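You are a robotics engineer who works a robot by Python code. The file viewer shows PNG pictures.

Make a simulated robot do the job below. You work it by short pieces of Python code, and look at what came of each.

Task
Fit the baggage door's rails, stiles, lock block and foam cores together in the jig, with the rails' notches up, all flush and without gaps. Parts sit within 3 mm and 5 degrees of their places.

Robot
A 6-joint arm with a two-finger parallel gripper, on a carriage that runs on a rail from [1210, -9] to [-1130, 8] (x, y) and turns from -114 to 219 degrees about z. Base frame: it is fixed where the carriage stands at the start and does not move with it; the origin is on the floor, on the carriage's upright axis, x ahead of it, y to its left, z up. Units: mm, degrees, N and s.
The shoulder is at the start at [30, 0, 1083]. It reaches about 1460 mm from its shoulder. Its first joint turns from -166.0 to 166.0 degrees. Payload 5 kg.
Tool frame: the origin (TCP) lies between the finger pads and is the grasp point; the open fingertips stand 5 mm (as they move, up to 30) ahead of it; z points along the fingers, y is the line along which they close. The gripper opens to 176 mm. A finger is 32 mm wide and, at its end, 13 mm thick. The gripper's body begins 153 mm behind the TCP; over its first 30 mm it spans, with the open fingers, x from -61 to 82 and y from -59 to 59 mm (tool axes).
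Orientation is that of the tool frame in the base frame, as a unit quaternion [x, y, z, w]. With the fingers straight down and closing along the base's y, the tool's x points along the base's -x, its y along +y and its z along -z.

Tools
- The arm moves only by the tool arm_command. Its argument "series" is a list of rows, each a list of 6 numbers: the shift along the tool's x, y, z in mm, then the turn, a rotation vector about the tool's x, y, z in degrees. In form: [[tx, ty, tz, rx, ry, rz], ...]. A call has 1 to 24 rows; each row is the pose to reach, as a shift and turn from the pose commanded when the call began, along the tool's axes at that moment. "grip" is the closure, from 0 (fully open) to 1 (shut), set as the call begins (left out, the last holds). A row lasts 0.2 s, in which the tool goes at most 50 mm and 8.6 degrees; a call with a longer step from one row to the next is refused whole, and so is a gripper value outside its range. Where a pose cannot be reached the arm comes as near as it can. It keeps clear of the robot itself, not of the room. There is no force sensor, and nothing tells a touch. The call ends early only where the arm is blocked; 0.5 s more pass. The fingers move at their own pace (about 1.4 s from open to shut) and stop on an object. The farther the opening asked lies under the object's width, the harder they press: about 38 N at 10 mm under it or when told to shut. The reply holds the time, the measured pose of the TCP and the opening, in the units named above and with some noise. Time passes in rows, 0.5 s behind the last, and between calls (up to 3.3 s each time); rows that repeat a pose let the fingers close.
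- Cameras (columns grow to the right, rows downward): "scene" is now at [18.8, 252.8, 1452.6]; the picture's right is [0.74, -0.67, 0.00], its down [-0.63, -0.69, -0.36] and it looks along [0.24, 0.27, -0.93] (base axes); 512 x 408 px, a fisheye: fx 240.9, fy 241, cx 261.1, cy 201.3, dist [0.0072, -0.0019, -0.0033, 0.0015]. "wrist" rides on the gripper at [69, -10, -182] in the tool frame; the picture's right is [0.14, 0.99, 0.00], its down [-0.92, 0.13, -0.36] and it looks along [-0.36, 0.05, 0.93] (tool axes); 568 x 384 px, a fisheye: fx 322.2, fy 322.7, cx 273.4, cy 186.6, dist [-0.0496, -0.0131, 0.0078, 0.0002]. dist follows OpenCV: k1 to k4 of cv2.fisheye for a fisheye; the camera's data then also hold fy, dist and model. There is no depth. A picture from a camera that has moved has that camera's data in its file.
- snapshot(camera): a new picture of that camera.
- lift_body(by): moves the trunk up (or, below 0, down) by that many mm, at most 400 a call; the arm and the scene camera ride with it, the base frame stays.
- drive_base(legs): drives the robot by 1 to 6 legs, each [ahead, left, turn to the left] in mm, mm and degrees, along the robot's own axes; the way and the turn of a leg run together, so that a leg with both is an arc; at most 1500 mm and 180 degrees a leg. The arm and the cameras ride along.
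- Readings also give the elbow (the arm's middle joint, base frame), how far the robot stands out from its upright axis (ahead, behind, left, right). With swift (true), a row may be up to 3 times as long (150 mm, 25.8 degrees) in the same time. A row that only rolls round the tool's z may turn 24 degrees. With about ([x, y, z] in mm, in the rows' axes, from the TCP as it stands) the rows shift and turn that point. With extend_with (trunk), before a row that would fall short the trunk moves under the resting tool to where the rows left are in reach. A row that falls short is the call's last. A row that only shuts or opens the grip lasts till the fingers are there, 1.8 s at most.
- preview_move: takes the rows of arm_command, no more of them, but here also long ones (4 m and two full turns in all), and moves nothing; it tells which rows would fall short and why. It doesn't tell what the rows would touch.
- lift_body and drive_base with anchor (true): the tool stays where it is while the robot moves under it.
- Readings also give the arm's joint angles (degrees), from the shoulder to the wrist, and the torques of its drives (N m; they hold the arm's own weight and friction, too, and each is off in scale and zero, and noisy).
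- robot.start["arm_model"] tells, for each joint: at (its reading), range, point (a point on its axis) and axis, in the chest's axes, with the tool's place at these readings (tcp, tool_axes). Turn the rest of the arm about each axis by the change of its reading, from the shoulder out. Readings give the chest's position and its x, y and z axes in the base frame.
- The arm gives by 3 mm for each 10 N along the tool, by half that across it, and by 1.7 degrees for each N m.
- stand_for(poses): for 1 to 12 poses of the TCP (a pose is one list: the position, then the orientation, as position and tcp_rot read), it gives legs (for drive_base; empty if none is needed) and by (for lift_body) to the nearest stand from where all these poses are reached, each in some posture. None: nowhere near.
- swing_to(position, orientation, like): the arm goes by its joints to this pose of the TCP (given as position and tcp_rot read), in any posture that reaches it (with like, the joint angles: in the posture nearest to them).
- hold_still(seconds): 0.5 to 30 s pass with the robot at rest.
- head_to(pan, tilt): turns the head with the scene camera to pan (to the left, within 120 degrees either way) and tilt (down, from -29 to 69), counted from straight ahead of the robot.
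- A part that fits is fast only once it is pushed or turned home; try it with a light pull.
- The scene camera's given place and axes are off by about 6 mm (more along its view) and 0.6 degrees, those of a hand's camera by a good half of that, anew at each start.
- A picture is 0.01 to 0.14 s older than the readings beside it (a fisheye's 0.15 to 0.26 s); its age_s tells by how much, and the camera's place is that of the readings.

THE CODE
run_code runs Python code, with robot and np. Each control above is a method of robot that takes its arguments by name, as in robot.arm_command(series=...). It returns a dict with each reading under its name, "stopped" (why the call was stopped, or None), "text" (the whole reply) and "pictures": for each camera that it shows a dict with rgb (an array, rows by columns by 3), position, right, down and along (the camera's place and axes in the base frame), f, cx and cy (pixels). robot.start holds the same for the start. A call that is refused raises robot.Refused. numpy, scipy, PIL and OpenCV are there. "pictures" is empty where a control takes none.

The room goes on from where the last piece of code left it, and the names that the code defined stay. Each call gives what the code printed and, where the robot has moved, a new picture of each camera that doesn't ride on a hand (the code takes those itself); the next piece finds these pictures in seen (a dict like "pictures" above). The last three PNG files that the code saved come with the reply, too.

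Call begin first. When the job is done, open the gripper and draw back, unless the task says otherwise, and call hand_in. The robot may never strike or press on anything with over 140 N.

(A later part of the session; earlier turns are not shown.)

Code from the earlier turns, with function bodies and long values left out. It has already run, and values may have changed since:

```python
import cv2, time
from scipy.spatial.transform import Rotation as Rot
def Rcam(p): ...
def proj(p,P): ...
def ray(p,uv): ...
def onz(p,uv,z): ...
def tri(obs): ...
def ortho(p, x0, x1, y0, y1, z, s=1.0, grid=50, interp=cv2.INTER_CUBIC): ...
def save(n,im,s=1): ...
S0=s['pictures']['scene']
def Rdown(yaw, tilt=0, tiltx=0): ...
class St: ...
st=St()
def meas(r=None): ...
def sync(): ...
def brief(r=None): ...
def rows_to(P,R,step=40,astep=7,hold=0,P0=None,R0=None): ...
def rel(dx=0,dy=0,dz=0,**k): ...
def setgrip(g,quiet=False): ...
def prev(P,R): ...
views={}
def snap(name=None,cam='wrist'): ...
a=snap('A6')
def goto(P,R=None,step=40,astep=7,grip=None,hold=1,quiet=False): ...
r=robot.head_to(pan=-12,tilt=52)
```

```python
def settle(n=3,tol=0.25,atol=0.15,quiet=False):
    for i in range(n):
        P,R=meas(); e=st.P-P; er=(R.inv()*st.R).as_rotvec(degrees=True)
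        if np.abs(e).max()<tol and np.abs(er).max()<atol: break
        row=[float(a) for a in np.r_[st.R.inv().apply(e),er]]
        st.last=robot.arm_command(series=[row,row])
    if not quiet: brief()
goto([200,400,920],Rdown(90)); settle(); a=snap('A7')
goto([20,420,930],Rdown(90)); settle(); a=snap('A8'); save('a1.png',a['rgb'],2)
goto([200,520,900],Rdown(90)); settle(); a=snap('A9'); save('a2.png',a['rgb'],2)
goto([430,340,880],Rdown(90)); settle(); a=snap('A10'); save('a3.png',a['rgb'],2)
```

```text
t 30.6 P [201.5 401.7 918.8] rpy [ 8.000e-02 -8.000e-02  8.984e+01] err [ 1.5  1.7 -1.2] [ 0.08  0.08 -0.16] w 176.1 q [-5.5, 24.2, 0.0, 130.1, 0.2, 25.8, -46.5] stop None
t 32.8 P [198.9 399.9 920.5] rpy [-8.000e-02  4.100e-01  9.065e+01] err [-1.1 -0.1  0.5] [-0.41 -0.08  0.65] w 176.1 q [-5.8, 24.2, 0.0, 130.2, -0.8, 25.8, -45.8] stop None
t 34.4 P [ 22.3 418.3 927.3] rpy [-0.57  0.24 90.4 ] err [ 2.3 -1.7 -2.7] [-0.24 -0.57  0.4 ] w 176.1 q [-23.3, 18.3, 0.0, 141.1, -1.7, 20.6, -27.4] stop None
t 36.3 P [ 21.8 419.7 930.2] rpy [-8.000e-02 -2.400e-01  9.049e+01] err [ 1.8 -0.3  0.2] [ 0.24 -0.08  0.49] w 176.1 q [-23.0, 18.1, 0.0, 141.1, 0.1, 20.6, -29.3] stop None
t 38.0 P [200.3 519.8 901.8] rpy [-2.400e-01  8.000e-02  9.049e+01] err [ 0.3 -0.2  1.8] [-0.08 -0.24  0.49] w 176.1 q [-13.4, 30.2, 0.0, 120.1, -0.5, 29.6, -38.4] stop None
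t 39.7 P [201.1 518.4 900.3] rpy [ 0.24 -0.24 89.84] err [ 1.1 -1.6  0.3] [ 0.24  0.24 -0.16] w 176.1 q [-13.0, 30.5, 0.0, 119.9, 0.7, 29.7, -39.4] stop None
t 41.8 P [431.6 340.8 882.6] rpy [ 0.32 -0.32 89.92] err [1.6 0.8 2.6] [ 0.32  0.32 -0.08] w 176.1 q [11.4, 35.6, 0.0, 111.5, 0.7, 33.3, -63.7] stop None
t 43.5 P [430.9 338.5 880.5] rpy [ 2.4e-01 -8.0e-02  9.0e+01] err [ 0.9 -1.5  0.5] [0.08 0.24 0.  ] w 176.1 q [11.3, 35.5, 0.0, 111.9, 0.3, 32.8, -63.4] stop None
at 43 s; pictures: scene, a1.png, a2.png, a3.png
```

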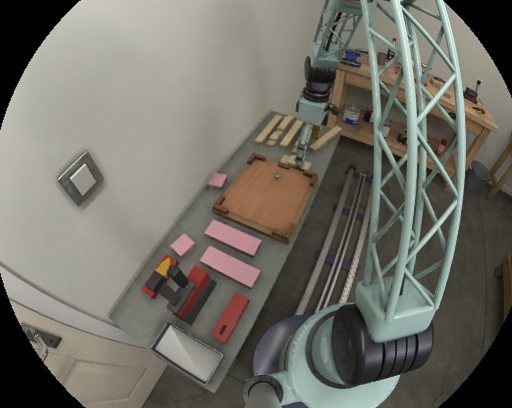

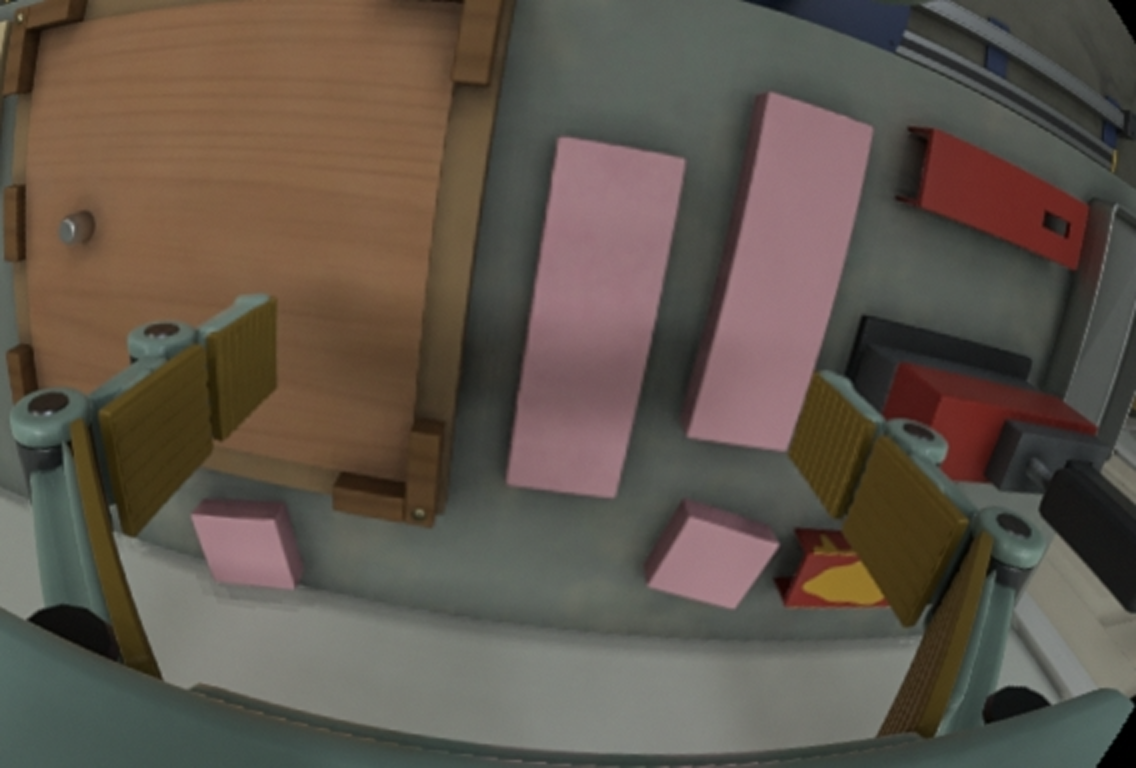

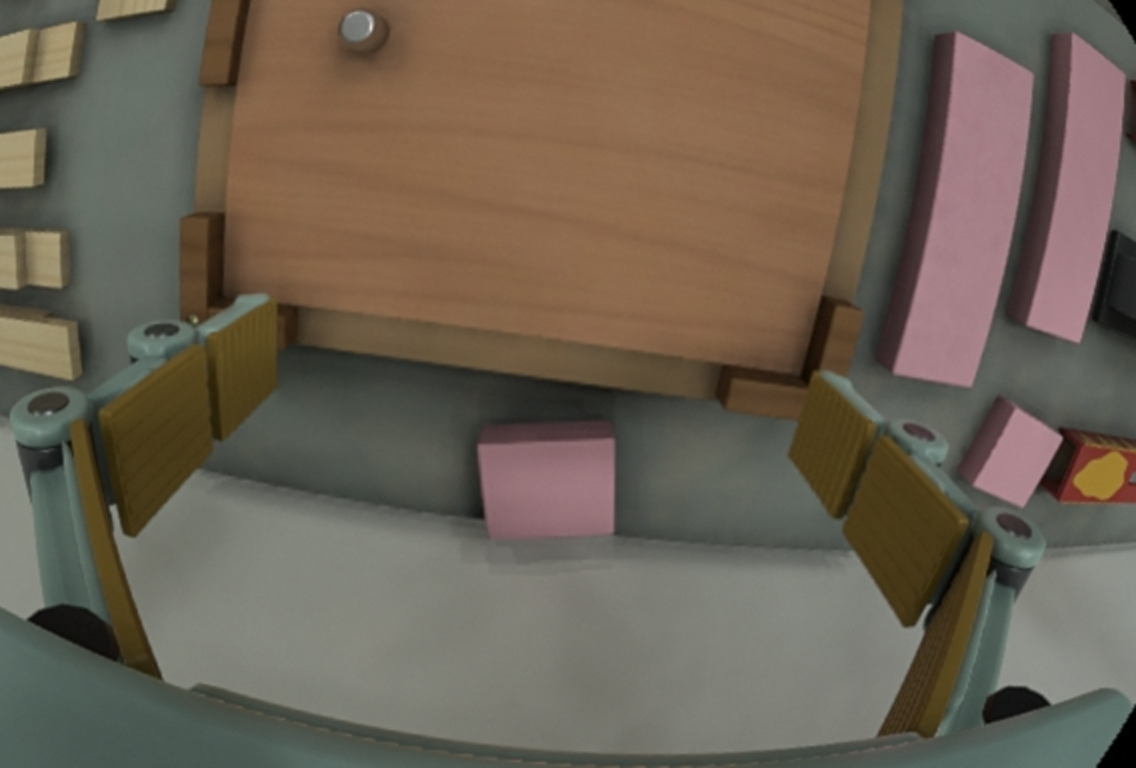

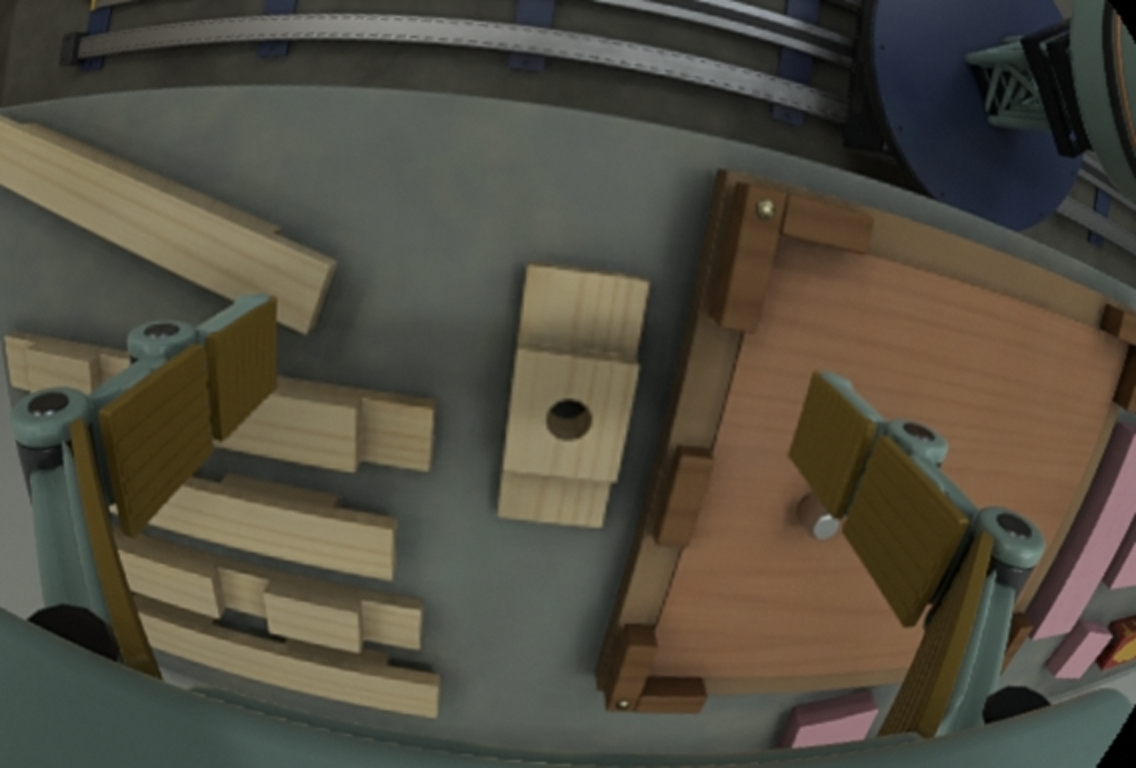

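```python
goto([620,260,890],Rdown(90)); settle(); a=snap('A11'); save('a1.png',a['rgb'],2)
goto([620,420,890],Rdown(90)); settle(); a=snap('A12'); save('a2.png',a['rgb'],2)
goto([620,420,920],Rdown(180)); settle(); a=snap('A13'); save('a3.png',a['rgb'],2)
```

```text
t 45.2 P [619.  258.  887.9] rpy [ 0.32  0.   89.92] err [-1.  -2.  -2.1] [ 0.    0.32 -0.08] w 176.1 q [21.9, 44.3, 0.0, 90.1, 0.3, 46.0, -74.0] stop None
t 47.3 P [620.8 260.3 891.9] rpy [ 0.16 -0.16 90.49] err [0.8 0.3 1.9] [0.16 0.16 0.49] w 176.1 q [21.9, 44.1, 0.0, 89.9, 0.2, 46.2, -74.3] stop None
t 48.7 P [619.2 419.8 887.5] rpy [ 0.24  0.24 90.32] err [-0.8 -0.2 -2.5] [-0.24  0.24  0.32] w 176.1 q [12.0, 48.4, 0.0, 80.2, -0.3, 51.5, -64.0] stop None
t 50.5 P [620.1 421.  890.5] rpy [-8.000e-02  8.000e-02  9.024e+01] err [0.1 1.  0.5] [-0.08 -0.08  0.24] w 176.1 q [12.0, 48.4, 0.0, 80.2, -0.2, 51.6, -64.1] stop None
t 53.4 P [621.  420.5 921. ] rpy [ 2.3000e-01  1.1000e-01 -1.7966e+02] err [1.  0.5 1. ] [-0.23 -0.11  0.34] w 176.1 q [12.0, 46.8, 0.0, 79.3, -0.2, 53.9, -154.1] stop None
t 55.0 P [620.  420.  920.4] rpy [-3.4000e-01 -1.2000e-01  1.7966e+02] err [0.  0.  0.4] [ 0.34  0.11 -0.34] w 176.1 q [12.2, 46.7, 0.0, 79.5, 0.3, 53.6, -153.8] stop None
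at 55 s; pictures: scene, a1.png, a2.png, a3.png
```

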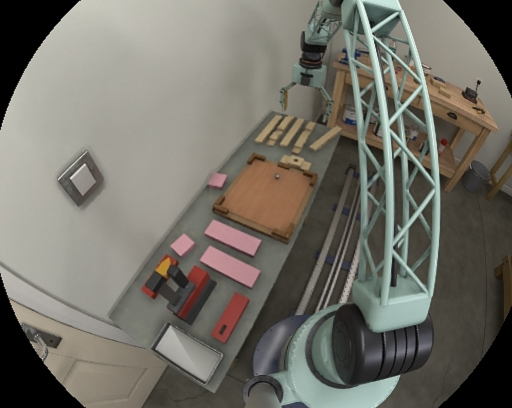

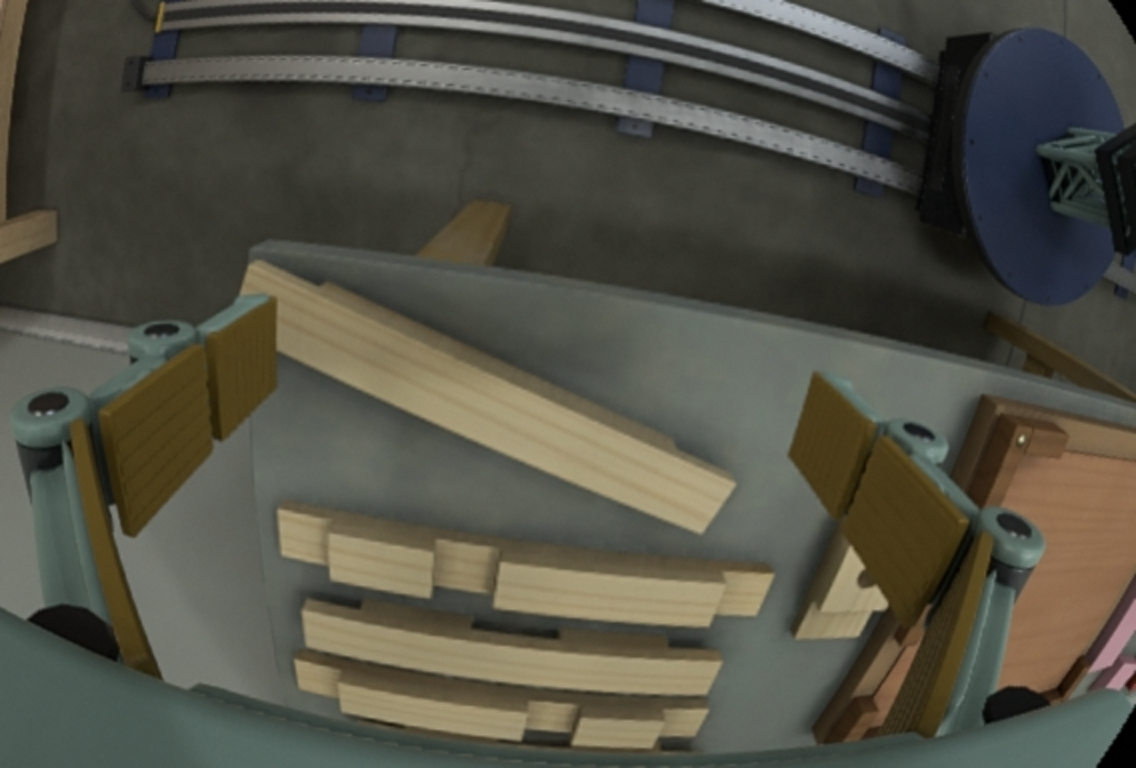

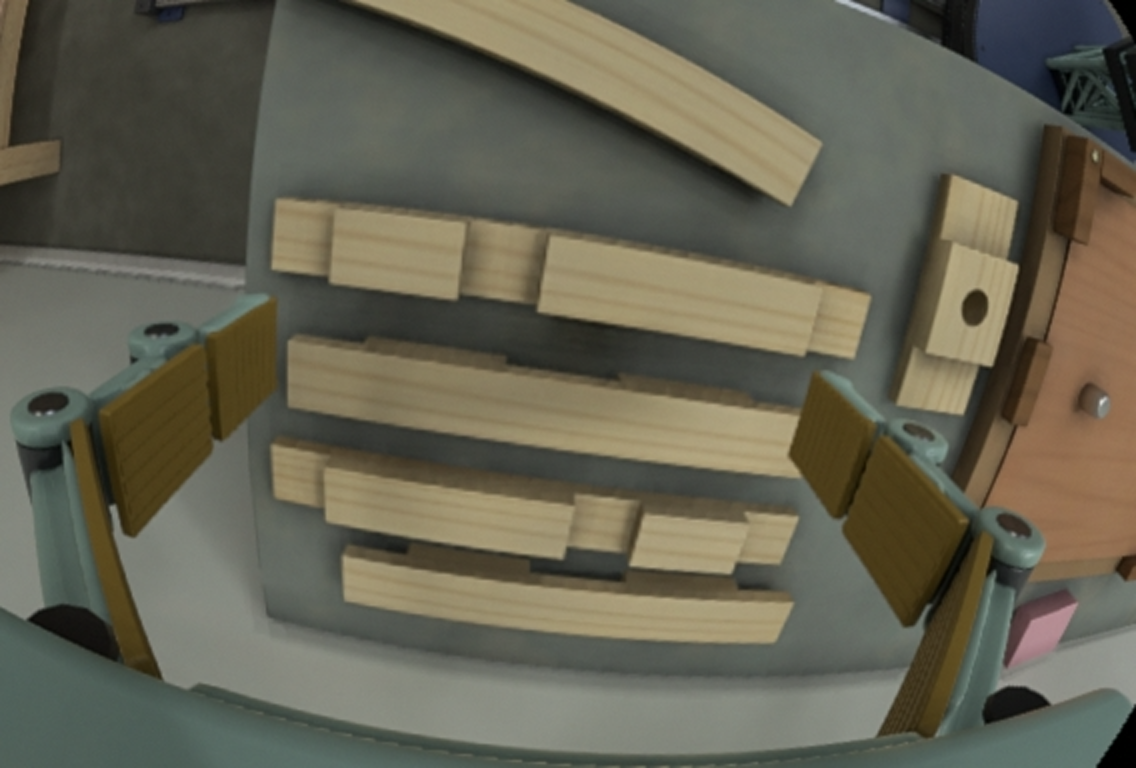

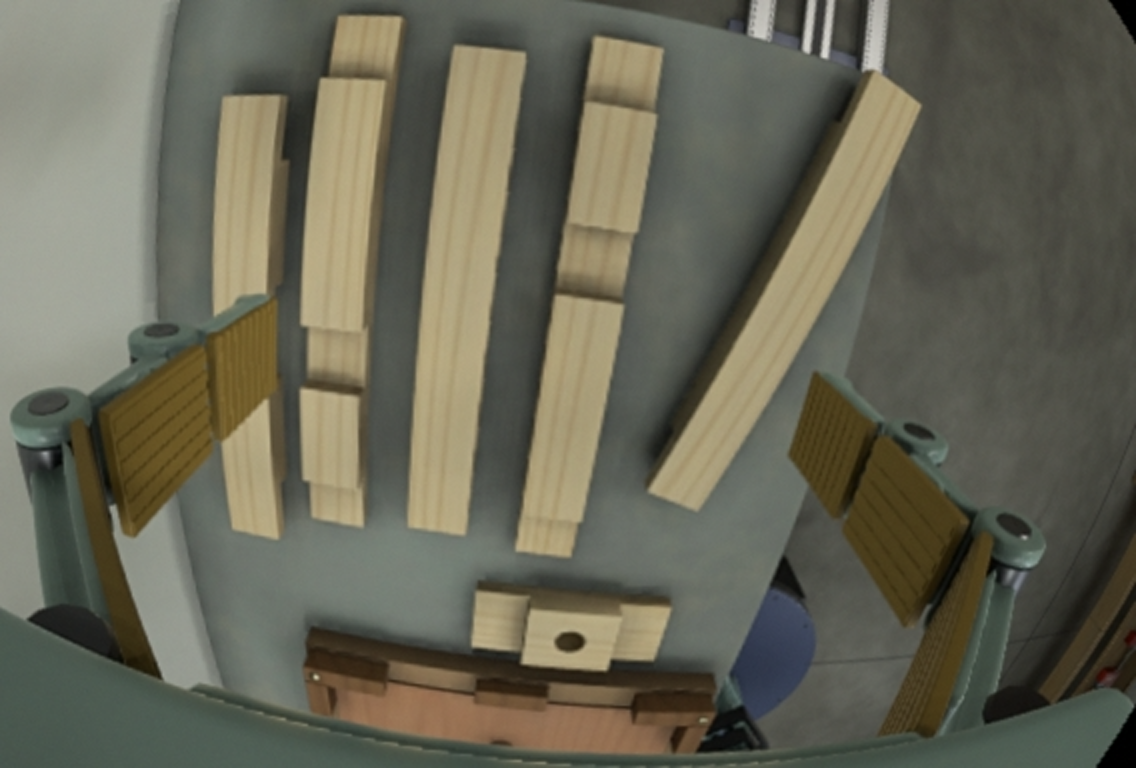

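```python
goto([300,420,900],Rdown(90))
def raw(row,n=1,**k):
    st.last=robot.arm_command(series=[[float(a) for a in row]]*n,**k); 
    st.P=st.P+st.R.apply(row[:3]); st.R=st.R*Rot.from_rotvec(row[3:],degrees=True)
def pin_uv(p,guess):
    u,v=np.round(guess).astype(int); g=p['rgb'][v-14:v+15,u-14:u+15].astype(float)
    w=np.clip(g[...,2]-g[...,0]+20,0,20); yy,xx=np.mgrid[-14:15,-14:15]
    return np.array([u+(w*xx).sum()/w.sum(),v+(w*yy).sum()/w.sum()])
def rep():
    P,R=meas(); p=snap(); g=proj(p,[300,415,820]); uv=pin_uv(p,g)
    print('cmd',np.round(st.P,1),'err',np.round(P-st.P,1),np.round((R*st.R.inv()).as_rotvec(degrees=True),2),'q',st.last['joint angles'],'pin',np.round(onz(p,uv,820)[:2],2),np.round(uv,2))
rep()
for i in range(4): raw([0,0,0,0,0,0],2); rep()
for i in range(8): raw([0,-0.5,0,0,0,0],2); rep()
for i in range(8): raw([0,0.5,0,0,0,0],2); rep()
```

```text
t 58.2 P [300.5 420.8 902.1] rpy [-0.49 -0.   89.51] err [0.5 0.8 2.1] [-0.   -0.49 -0.49] w 176.1 q [-0.9, 30.3, 0.0, 120.1, -0.7, 29.3, -49.8] stop None
cmd [300. 420. 900.] err [0.5 0.8 2.1] [-0.   -0.49 -0.49] q [-0.9, 30.3, 0.0, 120.1, -0.7, 29.3, -49.8] pin [291.71 416.6 ] [286.22 146.88]
cmd [300. 420. 900.] err [0.8 1.1 2.1] [-0.16  0.   -0.49] q [-0.8, 30.4, 0.0, 119.9, -0.4, 29.7, -50.4] pin [290.84 417.82] [285.48 147.74]
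cmd [300. 420. 900.] err [0.9 1.2 2.2] [-0.16  0.   -0.49] q [-0.8, 30.4, 0.0, 119.9, -0.3, 29.7, -50.4] pin [290.88 417.81] [285.54 147.67]
cmd [300. 420. 900.] err [0.9 1.2 2.2] [-0.16  0.   -0.49] q [-0.8, 30.4, 0.0, 119.9, -0.3, 29.6, -50.4] pin [290.92 417.78] [285.52 147.63]
cmd [300. 420. 900.] err [0.9 1.2 2.2] [-0.16  0.   -0.49] q [-0.8, 30.4, 0.0, 119.9, -0.3, 29.6, -50.4] pin [290.93 417.81] [285.51 147.68]
cmd [300.5 420.  900. ] err [0.3 1.2 2.2] [-0.16  0.   -0.49] q [-0.8, 30.4, 0.0, 119.9, -0.3, 29.6, -50.4] pin [290.91 417.82] [285.53 147.69]
cmd [301. 420. 900.] err [-0.6  2.2  0.8] [-0.16  0.   -0.49] q [-0.8, 30.5, 0.0, 119.8, -0.3, 29.8, -50.4] pin [291.71 416.52] [288.03 147.14]
cmd [301.5 420.  900. ] err [ 0.1  2.5 -0.7] [-0.16  0.   -0.49] q [-0.8, 30.5, 0.0, 119.8, -0.3, 29.6, -50.4] pin [291.01 418.36] [287.16 147.34]
cmd [302. 420. 900.] err [-0.4  2.5 -0.5] [-0.16  0.   -0.49] q [-0.8, 30.5, 0.0, 119.8, -0.3, 29.6, -50.4] pin [290.97 418.74] [287.11 147.65]
cmd [302.5 420.  900. ] err [-1.   2.7  0.5] [-0.16  0.   -0.49] q [-0.8, 30.6, 0.0, 119.7, -0.3, 29.7, -50.5] pin [292.1  418.08] [289.6 147.1]
cmd [303. 420. 900.] err [-0.2  1.8 -1.2] [-0.16  0.   -0.49] q [-0.7, 30.6, 0.0, 119.7, -0.3, 29.7, -50.6] pin [291.58 417.67] [289.49 148.24]
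cmd [303.5 420.  900. ] err [-0.7  1.9 -1.1] [-0.16  0.   -0.49] q [-0.7, 30.6, 0.0, 119.7, -0.3, 29.7, -50.5] pin [291.44 417.89] [289.56 148.44]
cmd [304. 420. 900.] err [-1.2  2.5  0.6] [-0.16  0.   -0.49] q [-0.7, 30.6, 0.0, 119.6, -0.3, 29.8, -50.6] pin [291.54 417.56] [290.51 147.82]
cmd [303.5 420.  900. ] err [-0.8  2.4  0.6] [-0.16  0.   -0.49] q [-0.7, 30.6, 0.0, 119.6, -0.3, 29.7, -50.6] pin [291.37 417.62] [290.57 147.94]
cmd [303. 420. 900.] err [-1.   0.9 -0.1] [-0.16  0.   -0.49] q [-0.7, 30.6, 0.0, 119.7, -0.3, 29.6, -50.5] pin [291.41 417.14] [290.   147.99]
cmd [302.5 420.  900. ] err [-0.5  3.2 -0.3] [-0.16  0.   -0.49] q [-0.8, 30.6, 0.0, 119.7, -0.3, 29.7, -50.4] pin [290.3  418.24] [288.5 148.5]
cmd [302. 420. 900.] err [-1.9  1.4 -0.4] [-0.16  0.   -0.49] q [-0.8, 30.5, 0.0, 119.8, -0.3, 29.6, -50.4] pin [291.   417.61] [287.59 147.25]
cmd [301.5 420.  900. ] err [-1.3  1.5 -0.3] [-0.16  0.   -0.49] q [-0.8, 30.5, 0.0, 119.8, -0.3, 29.6, -50.4] pin [291.41 418.01] [287.11 147.58]
cmd [301. 420. 900.] err [-2.6  1.9 -0.1] [-0.16  0.   -0.49] q [-0.8, 30.5, 0.0, 120.0, -0.3, 29.5, -50.4] pin [291.03 417.13] [287.04 147.53]
cmd [300.5 420.  900. ] err [-2.  2.  0.] [-0.16  0.   -0.49] q [-0.8, 30.5, 0.0, 120.0, -0.3, 29.5, -50.4] pin [291.45 417.45] [286.52 147.79]
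cmd [300. 420. 900.] err [-1.5  2.  -0.1] [-0.16  0.   -0.49] q [-0.8, 30.5, 0.0, 120.0, -0.3, 29.5, -50.4] pin [291.39 417.52] [286.58 147.88]
at 68 s; pictures: scene
```

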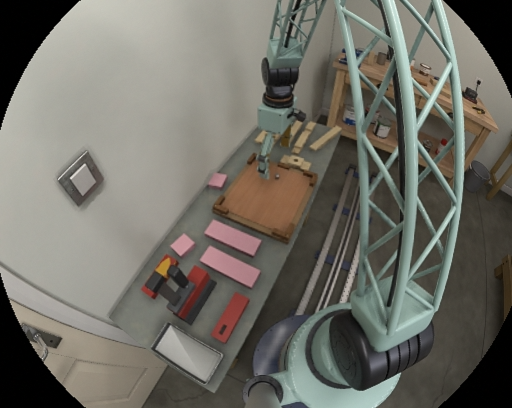

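```python
np.set_printoptions(precision=2,suppress=True,linewidth=170)
def T(**k):
    X,e=tri([(views[n],(np.array(uv)+.5)/2-.5) for n,uv in k.items()]); return X,np.abs(e).max()
L={
'r1 top notch yhi':dict(A1=(475,421),A13=(555,294),A12=(538,311),A11=(494,608)),
'r1 top notch ylo':dict(A1=(414,412),A13=(623,302),A12=(549,236)),
'r1 top xlo yhi':dict(A1=(509,178),A13=(524,518),A12=(806,354),A11=(711,626),A10=(355,472)),
'r1 lap xlo yhi':dict(A1=(522,108),A13=(516,552),A12=(854,359),A11=(759,615),A10=(430,471)),
'r1 lap xhi yhi':dict(A1=(459,591),A13=(594,37),A12=(272,269),A11=(281,556)),
'r1 lap xhi ylo':dict(A1=(406,584),A13=(663,48),A12=(276,202)),
'r1 short notch yhi':dict(A13=(567,224),A12=(458,299),A11=(431,597)),
'r1 short end yhi':dict(A13=(586,100),A12=(329,283),A11=(329,579)),
'r2 lap xhi yhi':dict(A1=(654,614),A13=(338,16),A12=(273,498)),
'r2 lap xlo yhi':dict(A1=(773,158),A13=(311,517),A12=(784,564),A10=(419,649)),
'r2 short notch yhi':dict(A1=(743,337),A13=(301,388),A12=(630,565)),
's1 xhi yhi':dict(A1=(561,600),A13=(455,45),A12=(288,403)),
's1 xlo yhi':dict(A1=(651,160),A13=(408,527),A10=(392,579)),
's1 xlo ylo':dict(A1=(580,148),A13=(466,534)),
's2 xhi yhi':dict(A1=(754,579),A13=(223,96),A12=(343,599)),
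's2 xlo yhi':dict(A1=(875,161),A13=(232,529),A12=(778,642),A10=(437,717)),
's3 xlo yhi':dict(A1=(370,211),A13=(648,490),A12=(791,206),A11=(703,533),A10=(307,334)),
's3 xhi ylo':dict(A1=(208,559),A13=(920,105)),
'lb hole':dict(A2=(429,349),A3=(360,612),A4=(189,86),A10=(569,419),A12=(975,307),A13=(569,642)),
'lb top xhi yhi':dict(A2=(481,405),A10=(504,470),A13=(530,609),A4=(152,133)),
'lb top xlo yhi':dict(A10=(616,481),A13=(522,666),A4=(222,135),A12=(995,366)),
'lb lap xhi yhi':dict(A2=(549,405),A10=(499,516),A4=(158,186),A12=(896,404)),
'lb lap xlo ylo':dict(A2=(320,277),A10=(649,282),A13=(656,661),A12=(1017,201)),
'pin':dict(A2=(653,67),A3=(497,459),A4=(401,246),A5=(579,240),A6=(605,85),A9=(357,25)),
'screw xhi ylo':dict(A2=(323,186),A3=(268,524),A5=(857,159),A6=(880,27),A10=(765,208)),
'screw xhi yhi':dict(A2=(888,279),A3=(704,584),A4=(276,456),A5=(329,68),A10=(623,704)),
'screw xlo yhi':dict(A3=(833,76),A4=(758,520),A5=(311,569),A6=(298,481),A8=(419,513)),
'screw xlo ylo':dict(A4=(868,80),A5=(717,621),A6=(759,540)),
'f1 xlo yhi':dict(A8=(615,497),A9=(972,387),A6=(339,604)),
'f1 xhi yhi':dict(A8=(507,484),A9=(893,374),A6=(335,535)),
'f1 xlo ylo':dict(A8=(685,159),A9=(1033,73),A6=(611,640),A4=(968,237)),
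'f2 xlo ylo':dict(A8=(872,128),A6=(638,724),A4=(1065,212)),
'f2 xhi yhi':dict(A8=(688,438),A6=(400,648),A9=(1027,325)),
'f3 xlo yhi':dict(A8=(735,608),A6=(257,672),A9=(1022,507)),
'f3 xlo ylo':dict(A8=(779,544),A6=(323,696),A9=(1061,439)),
'f4 xlo yhi':dict(A9=(614,534),A4=(599,604),A3=(928,264),A6=(171,313)),
'f4 xhi yhi':dict(A9=(490,539),A4=(504,607),A3=(919,370),A6=(159,207)),
'f4 xhi ylo':dict(A9=(478,443),A4=(497,544),A3=(841,374),A6=(236,190)),
}
for k,v in L.items(): print(k,*T(**v))
```

```text
r1 top notch yhi [624.31 416.44 829.51] 2.9
r1 top notch ylo [623.79 387.07 831.7 ] 2.8
r1 top xlo yhi [508.05 417.88 828.24] 3.1
r1 lap xlo yhi [476.21 419.04 816.54] 2.5
r1 lap xhi yhi [740.21 414.86 819.31] 3.1
r1 lap xhi ylo [736.72 385.41 825.88] 2.5
r1 short notch yhi [656.21 416.37 828.51] 3.3
r1 short end yhi [710.19 415.92 828.77] 3.0
r2 lap xhi yhi [739.26 528.5  825.54] 1.6
r2 lap xlo yhi [478.17 535.18 818.21] 2.6
r2 short notch yhi [564.67 531.53 834.16] 1.8
s1 xhi yhi [725.68 471.45 834.24] 1.4
s1 xlo yhi [490.39 476.   828.59] 3.2
s1 xlo ylo [492.93 445.26 832.98] 0.2
s2 xhi yhi [701.75 578.07 834.42] 1.7
s2 xlo yhi [466.27 583.63 828.89] 3.1
s3 xlo yhi [529.96 357.97 825.87] 2.3
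s3 xhi ylo [744.06 256.37 829.53] 0.7
lb hole [422.52 354.9  840.69] 30.1
lb top xhi yhi [445.74 378.27 844.93] 27.6
lb top xlo yhi [397.86 393.3  835.06] 29.2
lb lap xhi yhi [448.46 406.53 837.69] 25.5
lb lap xlo ylo [404.52 311.61 835.97] 37.8
pin [290.52 408.99 836.33] 9.3
screw xhi ylo [357.44 277.8  836.82] 9.2
screw xhi yhi [361.3  537.22 837.73] 6.0
screw xlo yhi [ 73.4  537.68 843.83] 3.2
screw xlo ylo [ 75.51 287.41 851.47] 1.6
f1 xlo yhi [-29.36 525.65 823.92] 3.2
f1 xhi yhi [ 28.32 525.37 824.78] 4.0
f1 xlo ylo [-29.43 350.26 823.83] 2.8
f2 xlo ylo [-116.78  310.49  829.12] 1.8
f2 xhi yhi [-59.71 485.19 824.54] 3.4
f3 xlo yhi [-121.97  599.1   824.02] 3.5
f3 xlo ylo [-134.14  547.86  823.27] 3.4
f4 xlo yhi [155.64 616.82 838.15] 3.2
f4 xhi yhi [212.89 624.48 841.97] 2.6
f4 xhi ylo [222.55 576.93 839.59] 2.8
at 68 s; pictures: none, as the robot has not moved
```

```python
for k,z in [('lb hole',830),('pin',840),('screw xhi ylo',843),('screw xhi yhi',843),('screw xlo yhi',843),('r1 lap xlo yhi',816)]:
    print(k)
    for n,uv in L[k].items(): print('  ',n,onz(views[n],(np.array(uv)+.5)/2-.5,z), views[n]['position'],views[n]['age_s'])
for n,p in views.items():
    P,R=p['tcp']; print(n,R.inv().apply(p['position']-P),R.inv().apply(p['along']),R.inv().apply(p['right']))
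```

```text
lb hole
   A2 [435.37 327.9  830.  ] [ 335.6  367.6 1100.6] 0.177
   A3 [422.47 330.55 830.  ] [ 131.7  411.  1123. ] 0.187
   A4 [423.3  333.94 830.  ] [ 226.3  350.3 1142.4] 0.158
   A10 [418.35 377.94 830.  ] [ 442.9  270.5 1061.8] 0.158
   A12 [423.58 381.97 830.  ] [ 631.9  351.9 1072. ] 0.164
   A13 [418.8  380.18 830.  ] [ 690.4  427.4 1102.3] 0.163
pin
   A2 [299.96 405.55 840.  ] [ 335.6  367.6 1100.6] 0.177
   A3 [290.47 407.27 840.  ] [ 131.7  411.  1123. ] 0.187
   A4 [288.38 411.97 840.  ] [ 226.3  350.3 1142.4] 0.158
   A5 [286.28 407.92 840.  ] [ 332.6  430.1 1133. ] 0.162
   A6 [284.56 407.77 840.  ] [ 257.   429.5 1123.4] 0.175
   A9 [290.82 413.16 840.  ] [ 213.4  450.7 1081.9] 0.173
screw xhi ylo
   A2 [364.86 277.74 843.  ] [ 335.6  367.6 1100.6] 0.177
   A3 [353.68 279.53 843.  ] [ 131.7  411.  1123. ] 0.187
   A5 [352.83 279.68 843.  ] [ 332.6  430.1 1133. ] 0.162
   A6 [347.93 281.17 843.  ] [ 257.   429.5 1123.4] 0.175
   A10 [362.62 282.01 843.  ] [ 442.9  270.5 1061.8] 0.158
screw xhi yhi
   A2 [367.41 529.84 843.  ] [ 335.6  367.6 1100.6] 0.177
   A3 [357.36 533.29 843.  ] [ 131.7  411.  1123. ] 0.187
   A4 [355.27 538.04 843.  ] [ 226.3  350.3 1142.4] 0.158
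   A5 [355.28 534.18 843.  ] [ 332.6  430.1 1133. ] 0.162
   A10 [364.75 534.73 843.  ] [ 442.9  270.5 1061.8] 0.158
screw xlo yhi
   A3 [ 77.03 536.46 843.  ] [ 131.7  411.  1123. ] 0.187
   A4 [ 73.4  540.21 843.  ] [ 226.3  350.3 1142.4] 0.158
   A5 [ 73.35 537.36 843.  ] [ 332.6  430.1 1133. ] 0.162
   A6 [ 70.05 538.12 843.  ] [ 257.   429.5 1123.4] 0.175
   A8 [ 70.91 538.39 843.  ] [  32.1  349.1 1111.9] 0.187
r1 lap xlo yhi
   A1 [478.36 418.61 816.  ] [ 490.2  431.6 1104. ] 0.169
   A13 [472.45 417.72 816.  ] [ 690.4  427.4 1102.3] 0.163
   A12 [477.76 421.91 816.  ] [ 631.9  351.9 1072. ] 0.164
   A11 [476.76 418.2  816.  ] [ 632.   191.9 1072.4] 0.177
   A10 [474.04 418.52 816.  ] [ 442.9  270.5 1061.8] 0.158
A1 [  67.93   -9.07 -181.26] [-0.36  0.05  0.93] [0.14 0.99 0.  ]
A2 [  66.42  -10.67 -181.07] [-0.36  0.05  0.93] [ 0.14  0.99 -0.  ]
A3 [  67.63   -9.37 -182.17] [-0.36  0.05  0.93] [ 0.14  0.99 -0.  ]
A4 [  67.46  -10.45 -181.7 ] [-0.36  0.05  0.93] [ 0.14  0.99 -0.  ]
A5 [  71.76   -9.7  -183.12] [-0.36  0.05  0.93] [ 0.14  0.99 -0.  ]
A6 [  71.51   -8.69 -182.09] [-0.36  0.05  0.93] [0.14 0.99 0.  ]
A7 [  68.6   -10.59 -180.4 ] [-0.36  0.05  0.93] [ 0.14  0.99 -0.  ]
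A8 [  69.91   -9.96 -181.98] [-0.36  0.05  0.93] [0.14 0.99 0.  ]
A9 [  66.89  -11.72 -181.94] [-0.36  0.05  0.93] [0.14 0.99 0.  ]
A10 [  67.74  -11.23 -181.45] [-0.36  0.05  0.93] [0.14 0.99 0.  ]
A11 [  67.98  -10.11 -180.72] [-0.36  0.05  0.93] [ 0.14  0.99 -0.  ]
A12 [  69.41  -11.76 -181.39] [-0.36  0.05  0.93] [ 0.14  0.99 -0.  ]
A13 [  69.99   -8.91 -181.99] [-0.36  0.05  0.93] [ 0.14  0.99 -0.  ]
at 68 s; pictures: none, as the robot has not moved
```

```python
ims=[ortho(views[n],330,560,230,480,825,1.5) for n in ['A1','A2','A4','A5','A7','A9','A10','A13']]
save('o0.png',np.vstack([np.hstack(ims[:4]),np.hstack(ims[4:])]))
p=snap(cam='scene'); save('o1.png',np.vstack([ortho(S0,-500,850,200,700,815,1.0),ortho(p,-500,850,200,700,815,1.0)]))
```

```text
at 68 s; pictures: o0.png, o1.png
```

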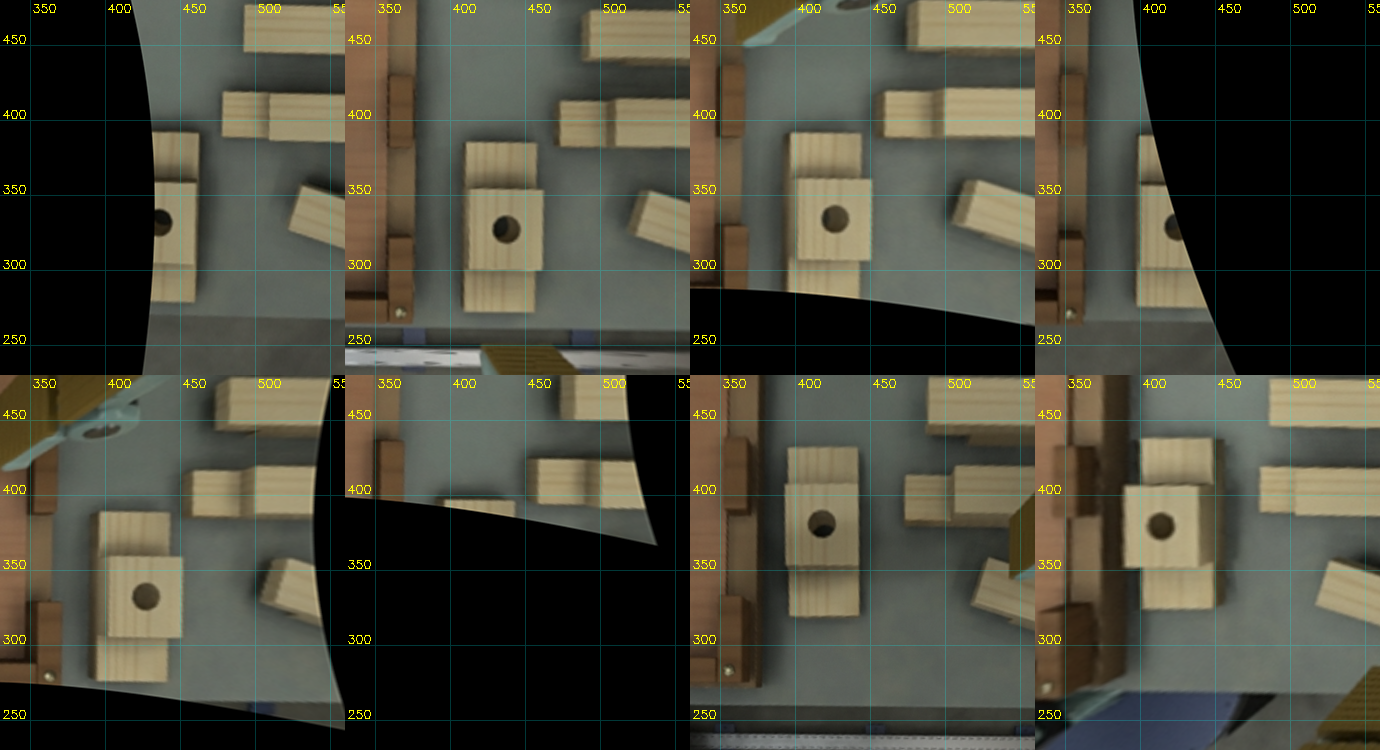

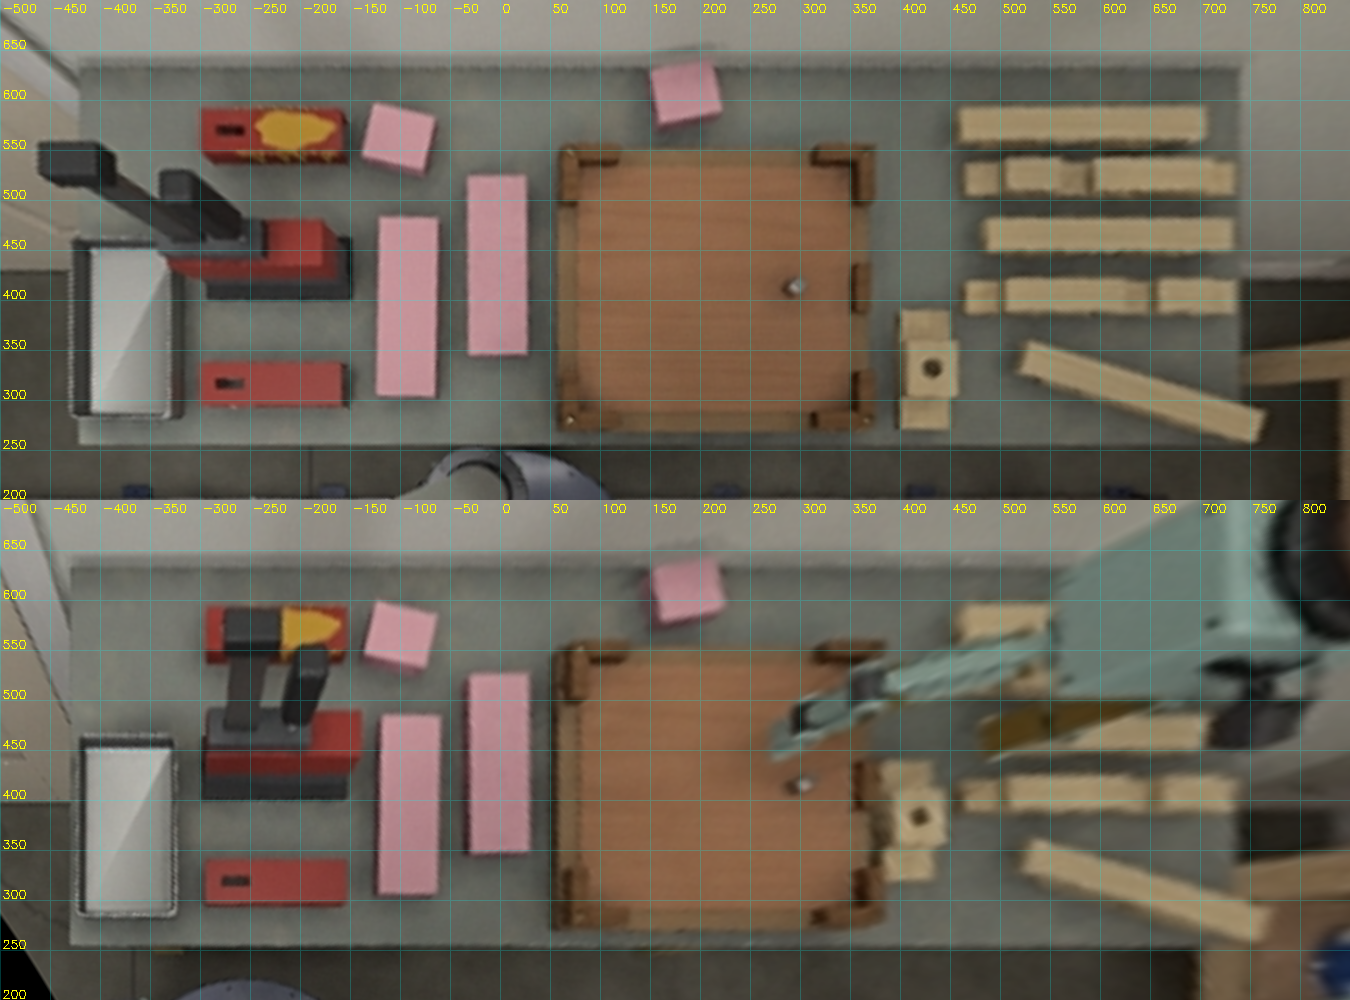

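```python
from scipy.optimize import least_squares
def camR(p): return Rot.from_matrix(Rcam(p))
rl=[p['tcp'][1].inv()*camR(p) for p in views.values()]
Rce0=Rot.concatenate(rl).mean(); tce0=np.mean([p['tcp'][1].inv().apply(p['position']-p['tcp'][0]) for p in views.values()],0)
print(tce0,Rce0.as_matrix()); print(np.array([(Rce0.inv()*r).as_rotvec(degrees=True) for r in rl]))
tce0=np.array([69.,-10.,-182.])
def toolpose(p):
    P1,R1=p['tcp']; R2=camR(p)*Rce0.inv(); P2=p['position']-R2.apply(tce0)
    return (P1+P2)/2, Rot.concatenate([R1,R2]).mean()
def mkcam(p,he,dv=np.zeros(6)):
    if 'tp' not in p: p['tp']=toolpose(p)
    P,R=p['tp']; R=R*Rot.from_rotvec(dv[3:],degrees=True); P=P+dv[:3]
    Rc=(R*Rce0*Rot.from_rotvec(he[3:6],degrees=True)).as_matrix()
    q=dict(p); q['position']=P+R.apply(tce0+he[:3]); q['right'],q['down'],q['along']=Rc.T; q['tool']=(P,R)
    return q
L2={k:dict(v) for k,v in L.items()}
for k in list(L2):
    if k.startswith('lb'):
        for n in ['A2','A3','A4']: L2[k].pop(n,None)
vn=sorted({n for v in L2.values() for n in v}); ks=list(L2)
X0=np.array([T(**L2[k])[0] for k in ks])
def res(x):
    he=x[:6]; dv=x[6:6+6*len(vn)].reshape(-1,6); X=x[6+6*len(vn):].reshape(-1,3)
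    cams={n:mkcam(views[n],he,dv[i]) for i,n in enumerate(vn)}
    r=[(proj(cams[n],X[j])-((np.array(uv)+.5)/2-.5))/0.6 for j,k in enumerate(ks) for n,uv in L2[k].items()]
    return np.r_[np.concatenate(r),he/[4,4,4,.5,.5,.5],(dv/[.7,.7,.7,.15,.15,.15]).ravel()]
sol=least_squares(res,np.r_[np.zeros(6+6*len(vn)),X0.ravel()],loss='soft_l1',f_scale=2)
HE=sol.x[:6]; print('HE',HE,'sd',np.sqrt(np.diag(np.linalg.inv(sol.jac.T@sol.jac)))[:6]); 
DV={n:sol.x[6+6*i:12+6*i] for i,n in enumerate(vn)}
for n in vn: print(n,DV[n])
XX=sol.x[6+6*len(vn):].reshape(-1,3)
for k,X in zip(ks,XX): print(k,X,np.round([np.abs(proj(mkcam(views[n],HE,DV[n]),X)-((np.array(uv)+.5)/2-.5)).max() for n,uv in L2[k].items()],1))
```

```text
[  68.71  -10.17 -181.64] [[ 0.14 -0.92 -0.36]
 [ 0.99  0.13  0.05]
 [-0.   -0.36  0.93]]
[[-0.01 -0.07 -0.02]
 [-0.14  0.08 -0.16]
 [ 0.06  0.06 -0.02]
 [ 0.09  0.05 -0.03]
 [-0.15  0.    0.05]
 [-0.19 -0.09 -0.02]
 [ 0.01 -0.03  0.17]
 [ 0.03 -0.06  0.03]
 [ 0.11 -0.02 -0.02]
 [ 0.03 -0.04 -0.05]
 [ 0.1  -0.01  0.03]
 [ 0.05  0.13 -0.04]
 [ 0.01 -0.01  0.08]]
HE [ 3.66  0.64  0.54  0.31  0.06 -0.35] sd [0.62 0.67 4.   0.11 0.12 0.11]
A1 [ 0.48 -0.13  0.63  0.05 -0.1  -0.5 ]
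A10 [-0.33 -0.32  0.18 -0.02 -0.04 -0.02]
A11 [ 0.19  0.07 -0.56  0.    0.06  0.07]
A12 [ 0.08 -0.6  -0.59  0.05  0.04  0.05]
A13 [-0.17  0.2  -0.05 -0.01  0.02  0.06]
A2 [-1.62  0.79  0.14 -0.1   0.08 -0.01]
A3 [ 1.19 -0.25  0.2   0.11 -0.12 -0.04]
A4 [ 0.96  0.07 -0.16  0.06 -0.02  0.15]
A5 [-0.1   0.14 -0.    0.03 -0.06  0.05]
A6 [ 0.02  0.01  0.09 -0.03  0.28  0.04]
A8 [-0.15 -0.23  0.19 -0.03  0.01 -0.09]
A9 [-0.72  0.3  -0.1  -0.11 -0.08 -0.02]
r1 top notch yhi [624.21 416.09 819.68] [0.7 0.4 0.2 0.4]
r1 top notch ylo [624.58 385.04 818.16] [0.6 0.3 0.4]
r1 top xlo yhi [505.49 416.11 820.63] [0.4 0.6 0.3 0.2 0.2]
r1 lap xlo yhi [472.91 417.03 808.55] [0.3 0.1 0.5 0.6 0.2]
r1 lap xhi yhi [744.2  415.51 809.15] [0.5 0.2 0.3 0.3]
r1 lap xhi ylo [744.   384.29 810.32] [0.6 0.4 0.7]
r1 short notch yhi [657.09 415.65 819.65] [0.3 0.2 0.2]
r1 short end yhi [712.74 415.53 820.19] [0.3 0.3 0.1]
r2 lap xhi yhi [745.85 535.84 808.49] [0.5 0.4 0.7]
r2 lap xlo yhi [473.74 537.12 808.14] [0.1 0.6 1.4 0.2]
r2 short notch yhi [561.16 536.49 819.33] [0.3 0.2 0.3]
s1 xhi yhi [731.65 475.1  818.37] [0.3 0.2 0.4]
s1 xlo yhi [487.51 476.98 818.97] [0.1 0.2 0.2]
s1 xlo ylo [487.8  445.24 818.2 ] [0. 0.]
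s2 xhi yhi [705.48 588.   818.05] [0.1 0.5 0.7]
s2 xlo yhi [460.94 587.22 818.93] [0.5 0.5 1.  0.3]
s3 xlo yhi [528.48 354.81 819.02] [0.5 0.7 0.3 0.1 0.3]
s3 xhi ylo [751.7  251.63 818.63] [0.1 0.1]
lb hole [415.15 377.02 819.09] [0.3 0.2 0.5]
lb top xhi yhi [439.35 404.71 819.21] [0.2 0.2]
lb top xlo yhi [390.17 403.1  820.85] [0.6 0.4 0.5]
lb lap xhi yhi [438.72 437.05 807.21] [0.2 0.2]
lb lap xlo ylo [391.68 316.64 808.81] [0.1 0.7 0.3]
pin [290.19 407.64 833.68] [0.3 0.8 0.1 0.6 0.1 0.8]
screw xhi ylo [357.85 276.05 833.19] [0.3 0.2 0.3 0.5 0.3]
screw xhi yhi [359.17 537.77 833.41] [0.5 0.3 0.3 0.2 0.3]
screw xlo yhi [ 70.14 539.14 833.9 ] [0.3 0.4 0.3 0.7 0.2]
screw xlo ylo [ 68.87 278.53 834.22] [0.3 0.1 0.2]
f1 xlo yhi [-32.1  522.84 817.73] [0.2 0.4 0.4]
f1 xhi yhi [ 26.35 523.01 818.7 ] [0.3 0.  0.3]
f1 xlo ylo [-31.13 344.62 818.2 ] [0.3 0.3 0.3 0.3]
f2 xlo ylo [-125.51  303.18  814.89] [0.7 0.3 0.6]
f2 xhi yhi [-62.57 481.62 818.36] [0.2 0.2 0.3]
f3 xlo yhi [-127.01  597.03  816.77] [0.1 0.6 0.4]
f3 xlo ylo [-139.09  545.1   816.18] [0.  0.8 0.6]
f4 xlo yhi [150.61 628.39 816.55] [0.3 0.4 0.5 0.4]
f4 xhi yhi [211.98 638.32 818.99] [0.2 0.5 1.2 1.2]
f4 xhi ylo [222.66 586.25 817.66] [0.5 0.1 1.  0.3]
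at 68 s; pictures: none, as the robot has not moved
```

```python
goto([230,400,960],Rdown(90))
G={}
for g in [0.3,0.5,0.6,0.7,0.8,0.9,1.0]:
    setgrip(g,True); r=robot.hold_still(seconds=0.8); st.last=r; G[g]=(r['grip_width'],snap()); print(g,r['grip_width'])
ims=[cv2.resize(G[g][1]['rgb'][100:384,110:460],None,fx=2,fy=2,interpolation=cv2.INTER_CUBIC) for g in [0.5,0.6,0.7,0.8]]
save('a1.png',np.vstack([np.hstack(ims[:2]),np.hstack(ims[2:])]))
save('a2.png',G[1.0][1]['rgb'],2)
p=snap(cam='scene'); 
```

```text
t 69.4 P [229.8 401.9 961.1] rpy [-0.32  0.16 89.84] err [-0.2  1.9  1.1] [-0.16 -0.32 -0.16] w 176.1 q [-3.8, 21.9, 0.0, 126.1, -0.5, 31.8, -47.3] stop None
0.3 122.3
0.5 88.2
0.6 70.1
0.7 53.0
0.8 34.9
0.9 18.1
1.0 0.0
at 82 s; pictures: scene, a1.png, a2.png
```

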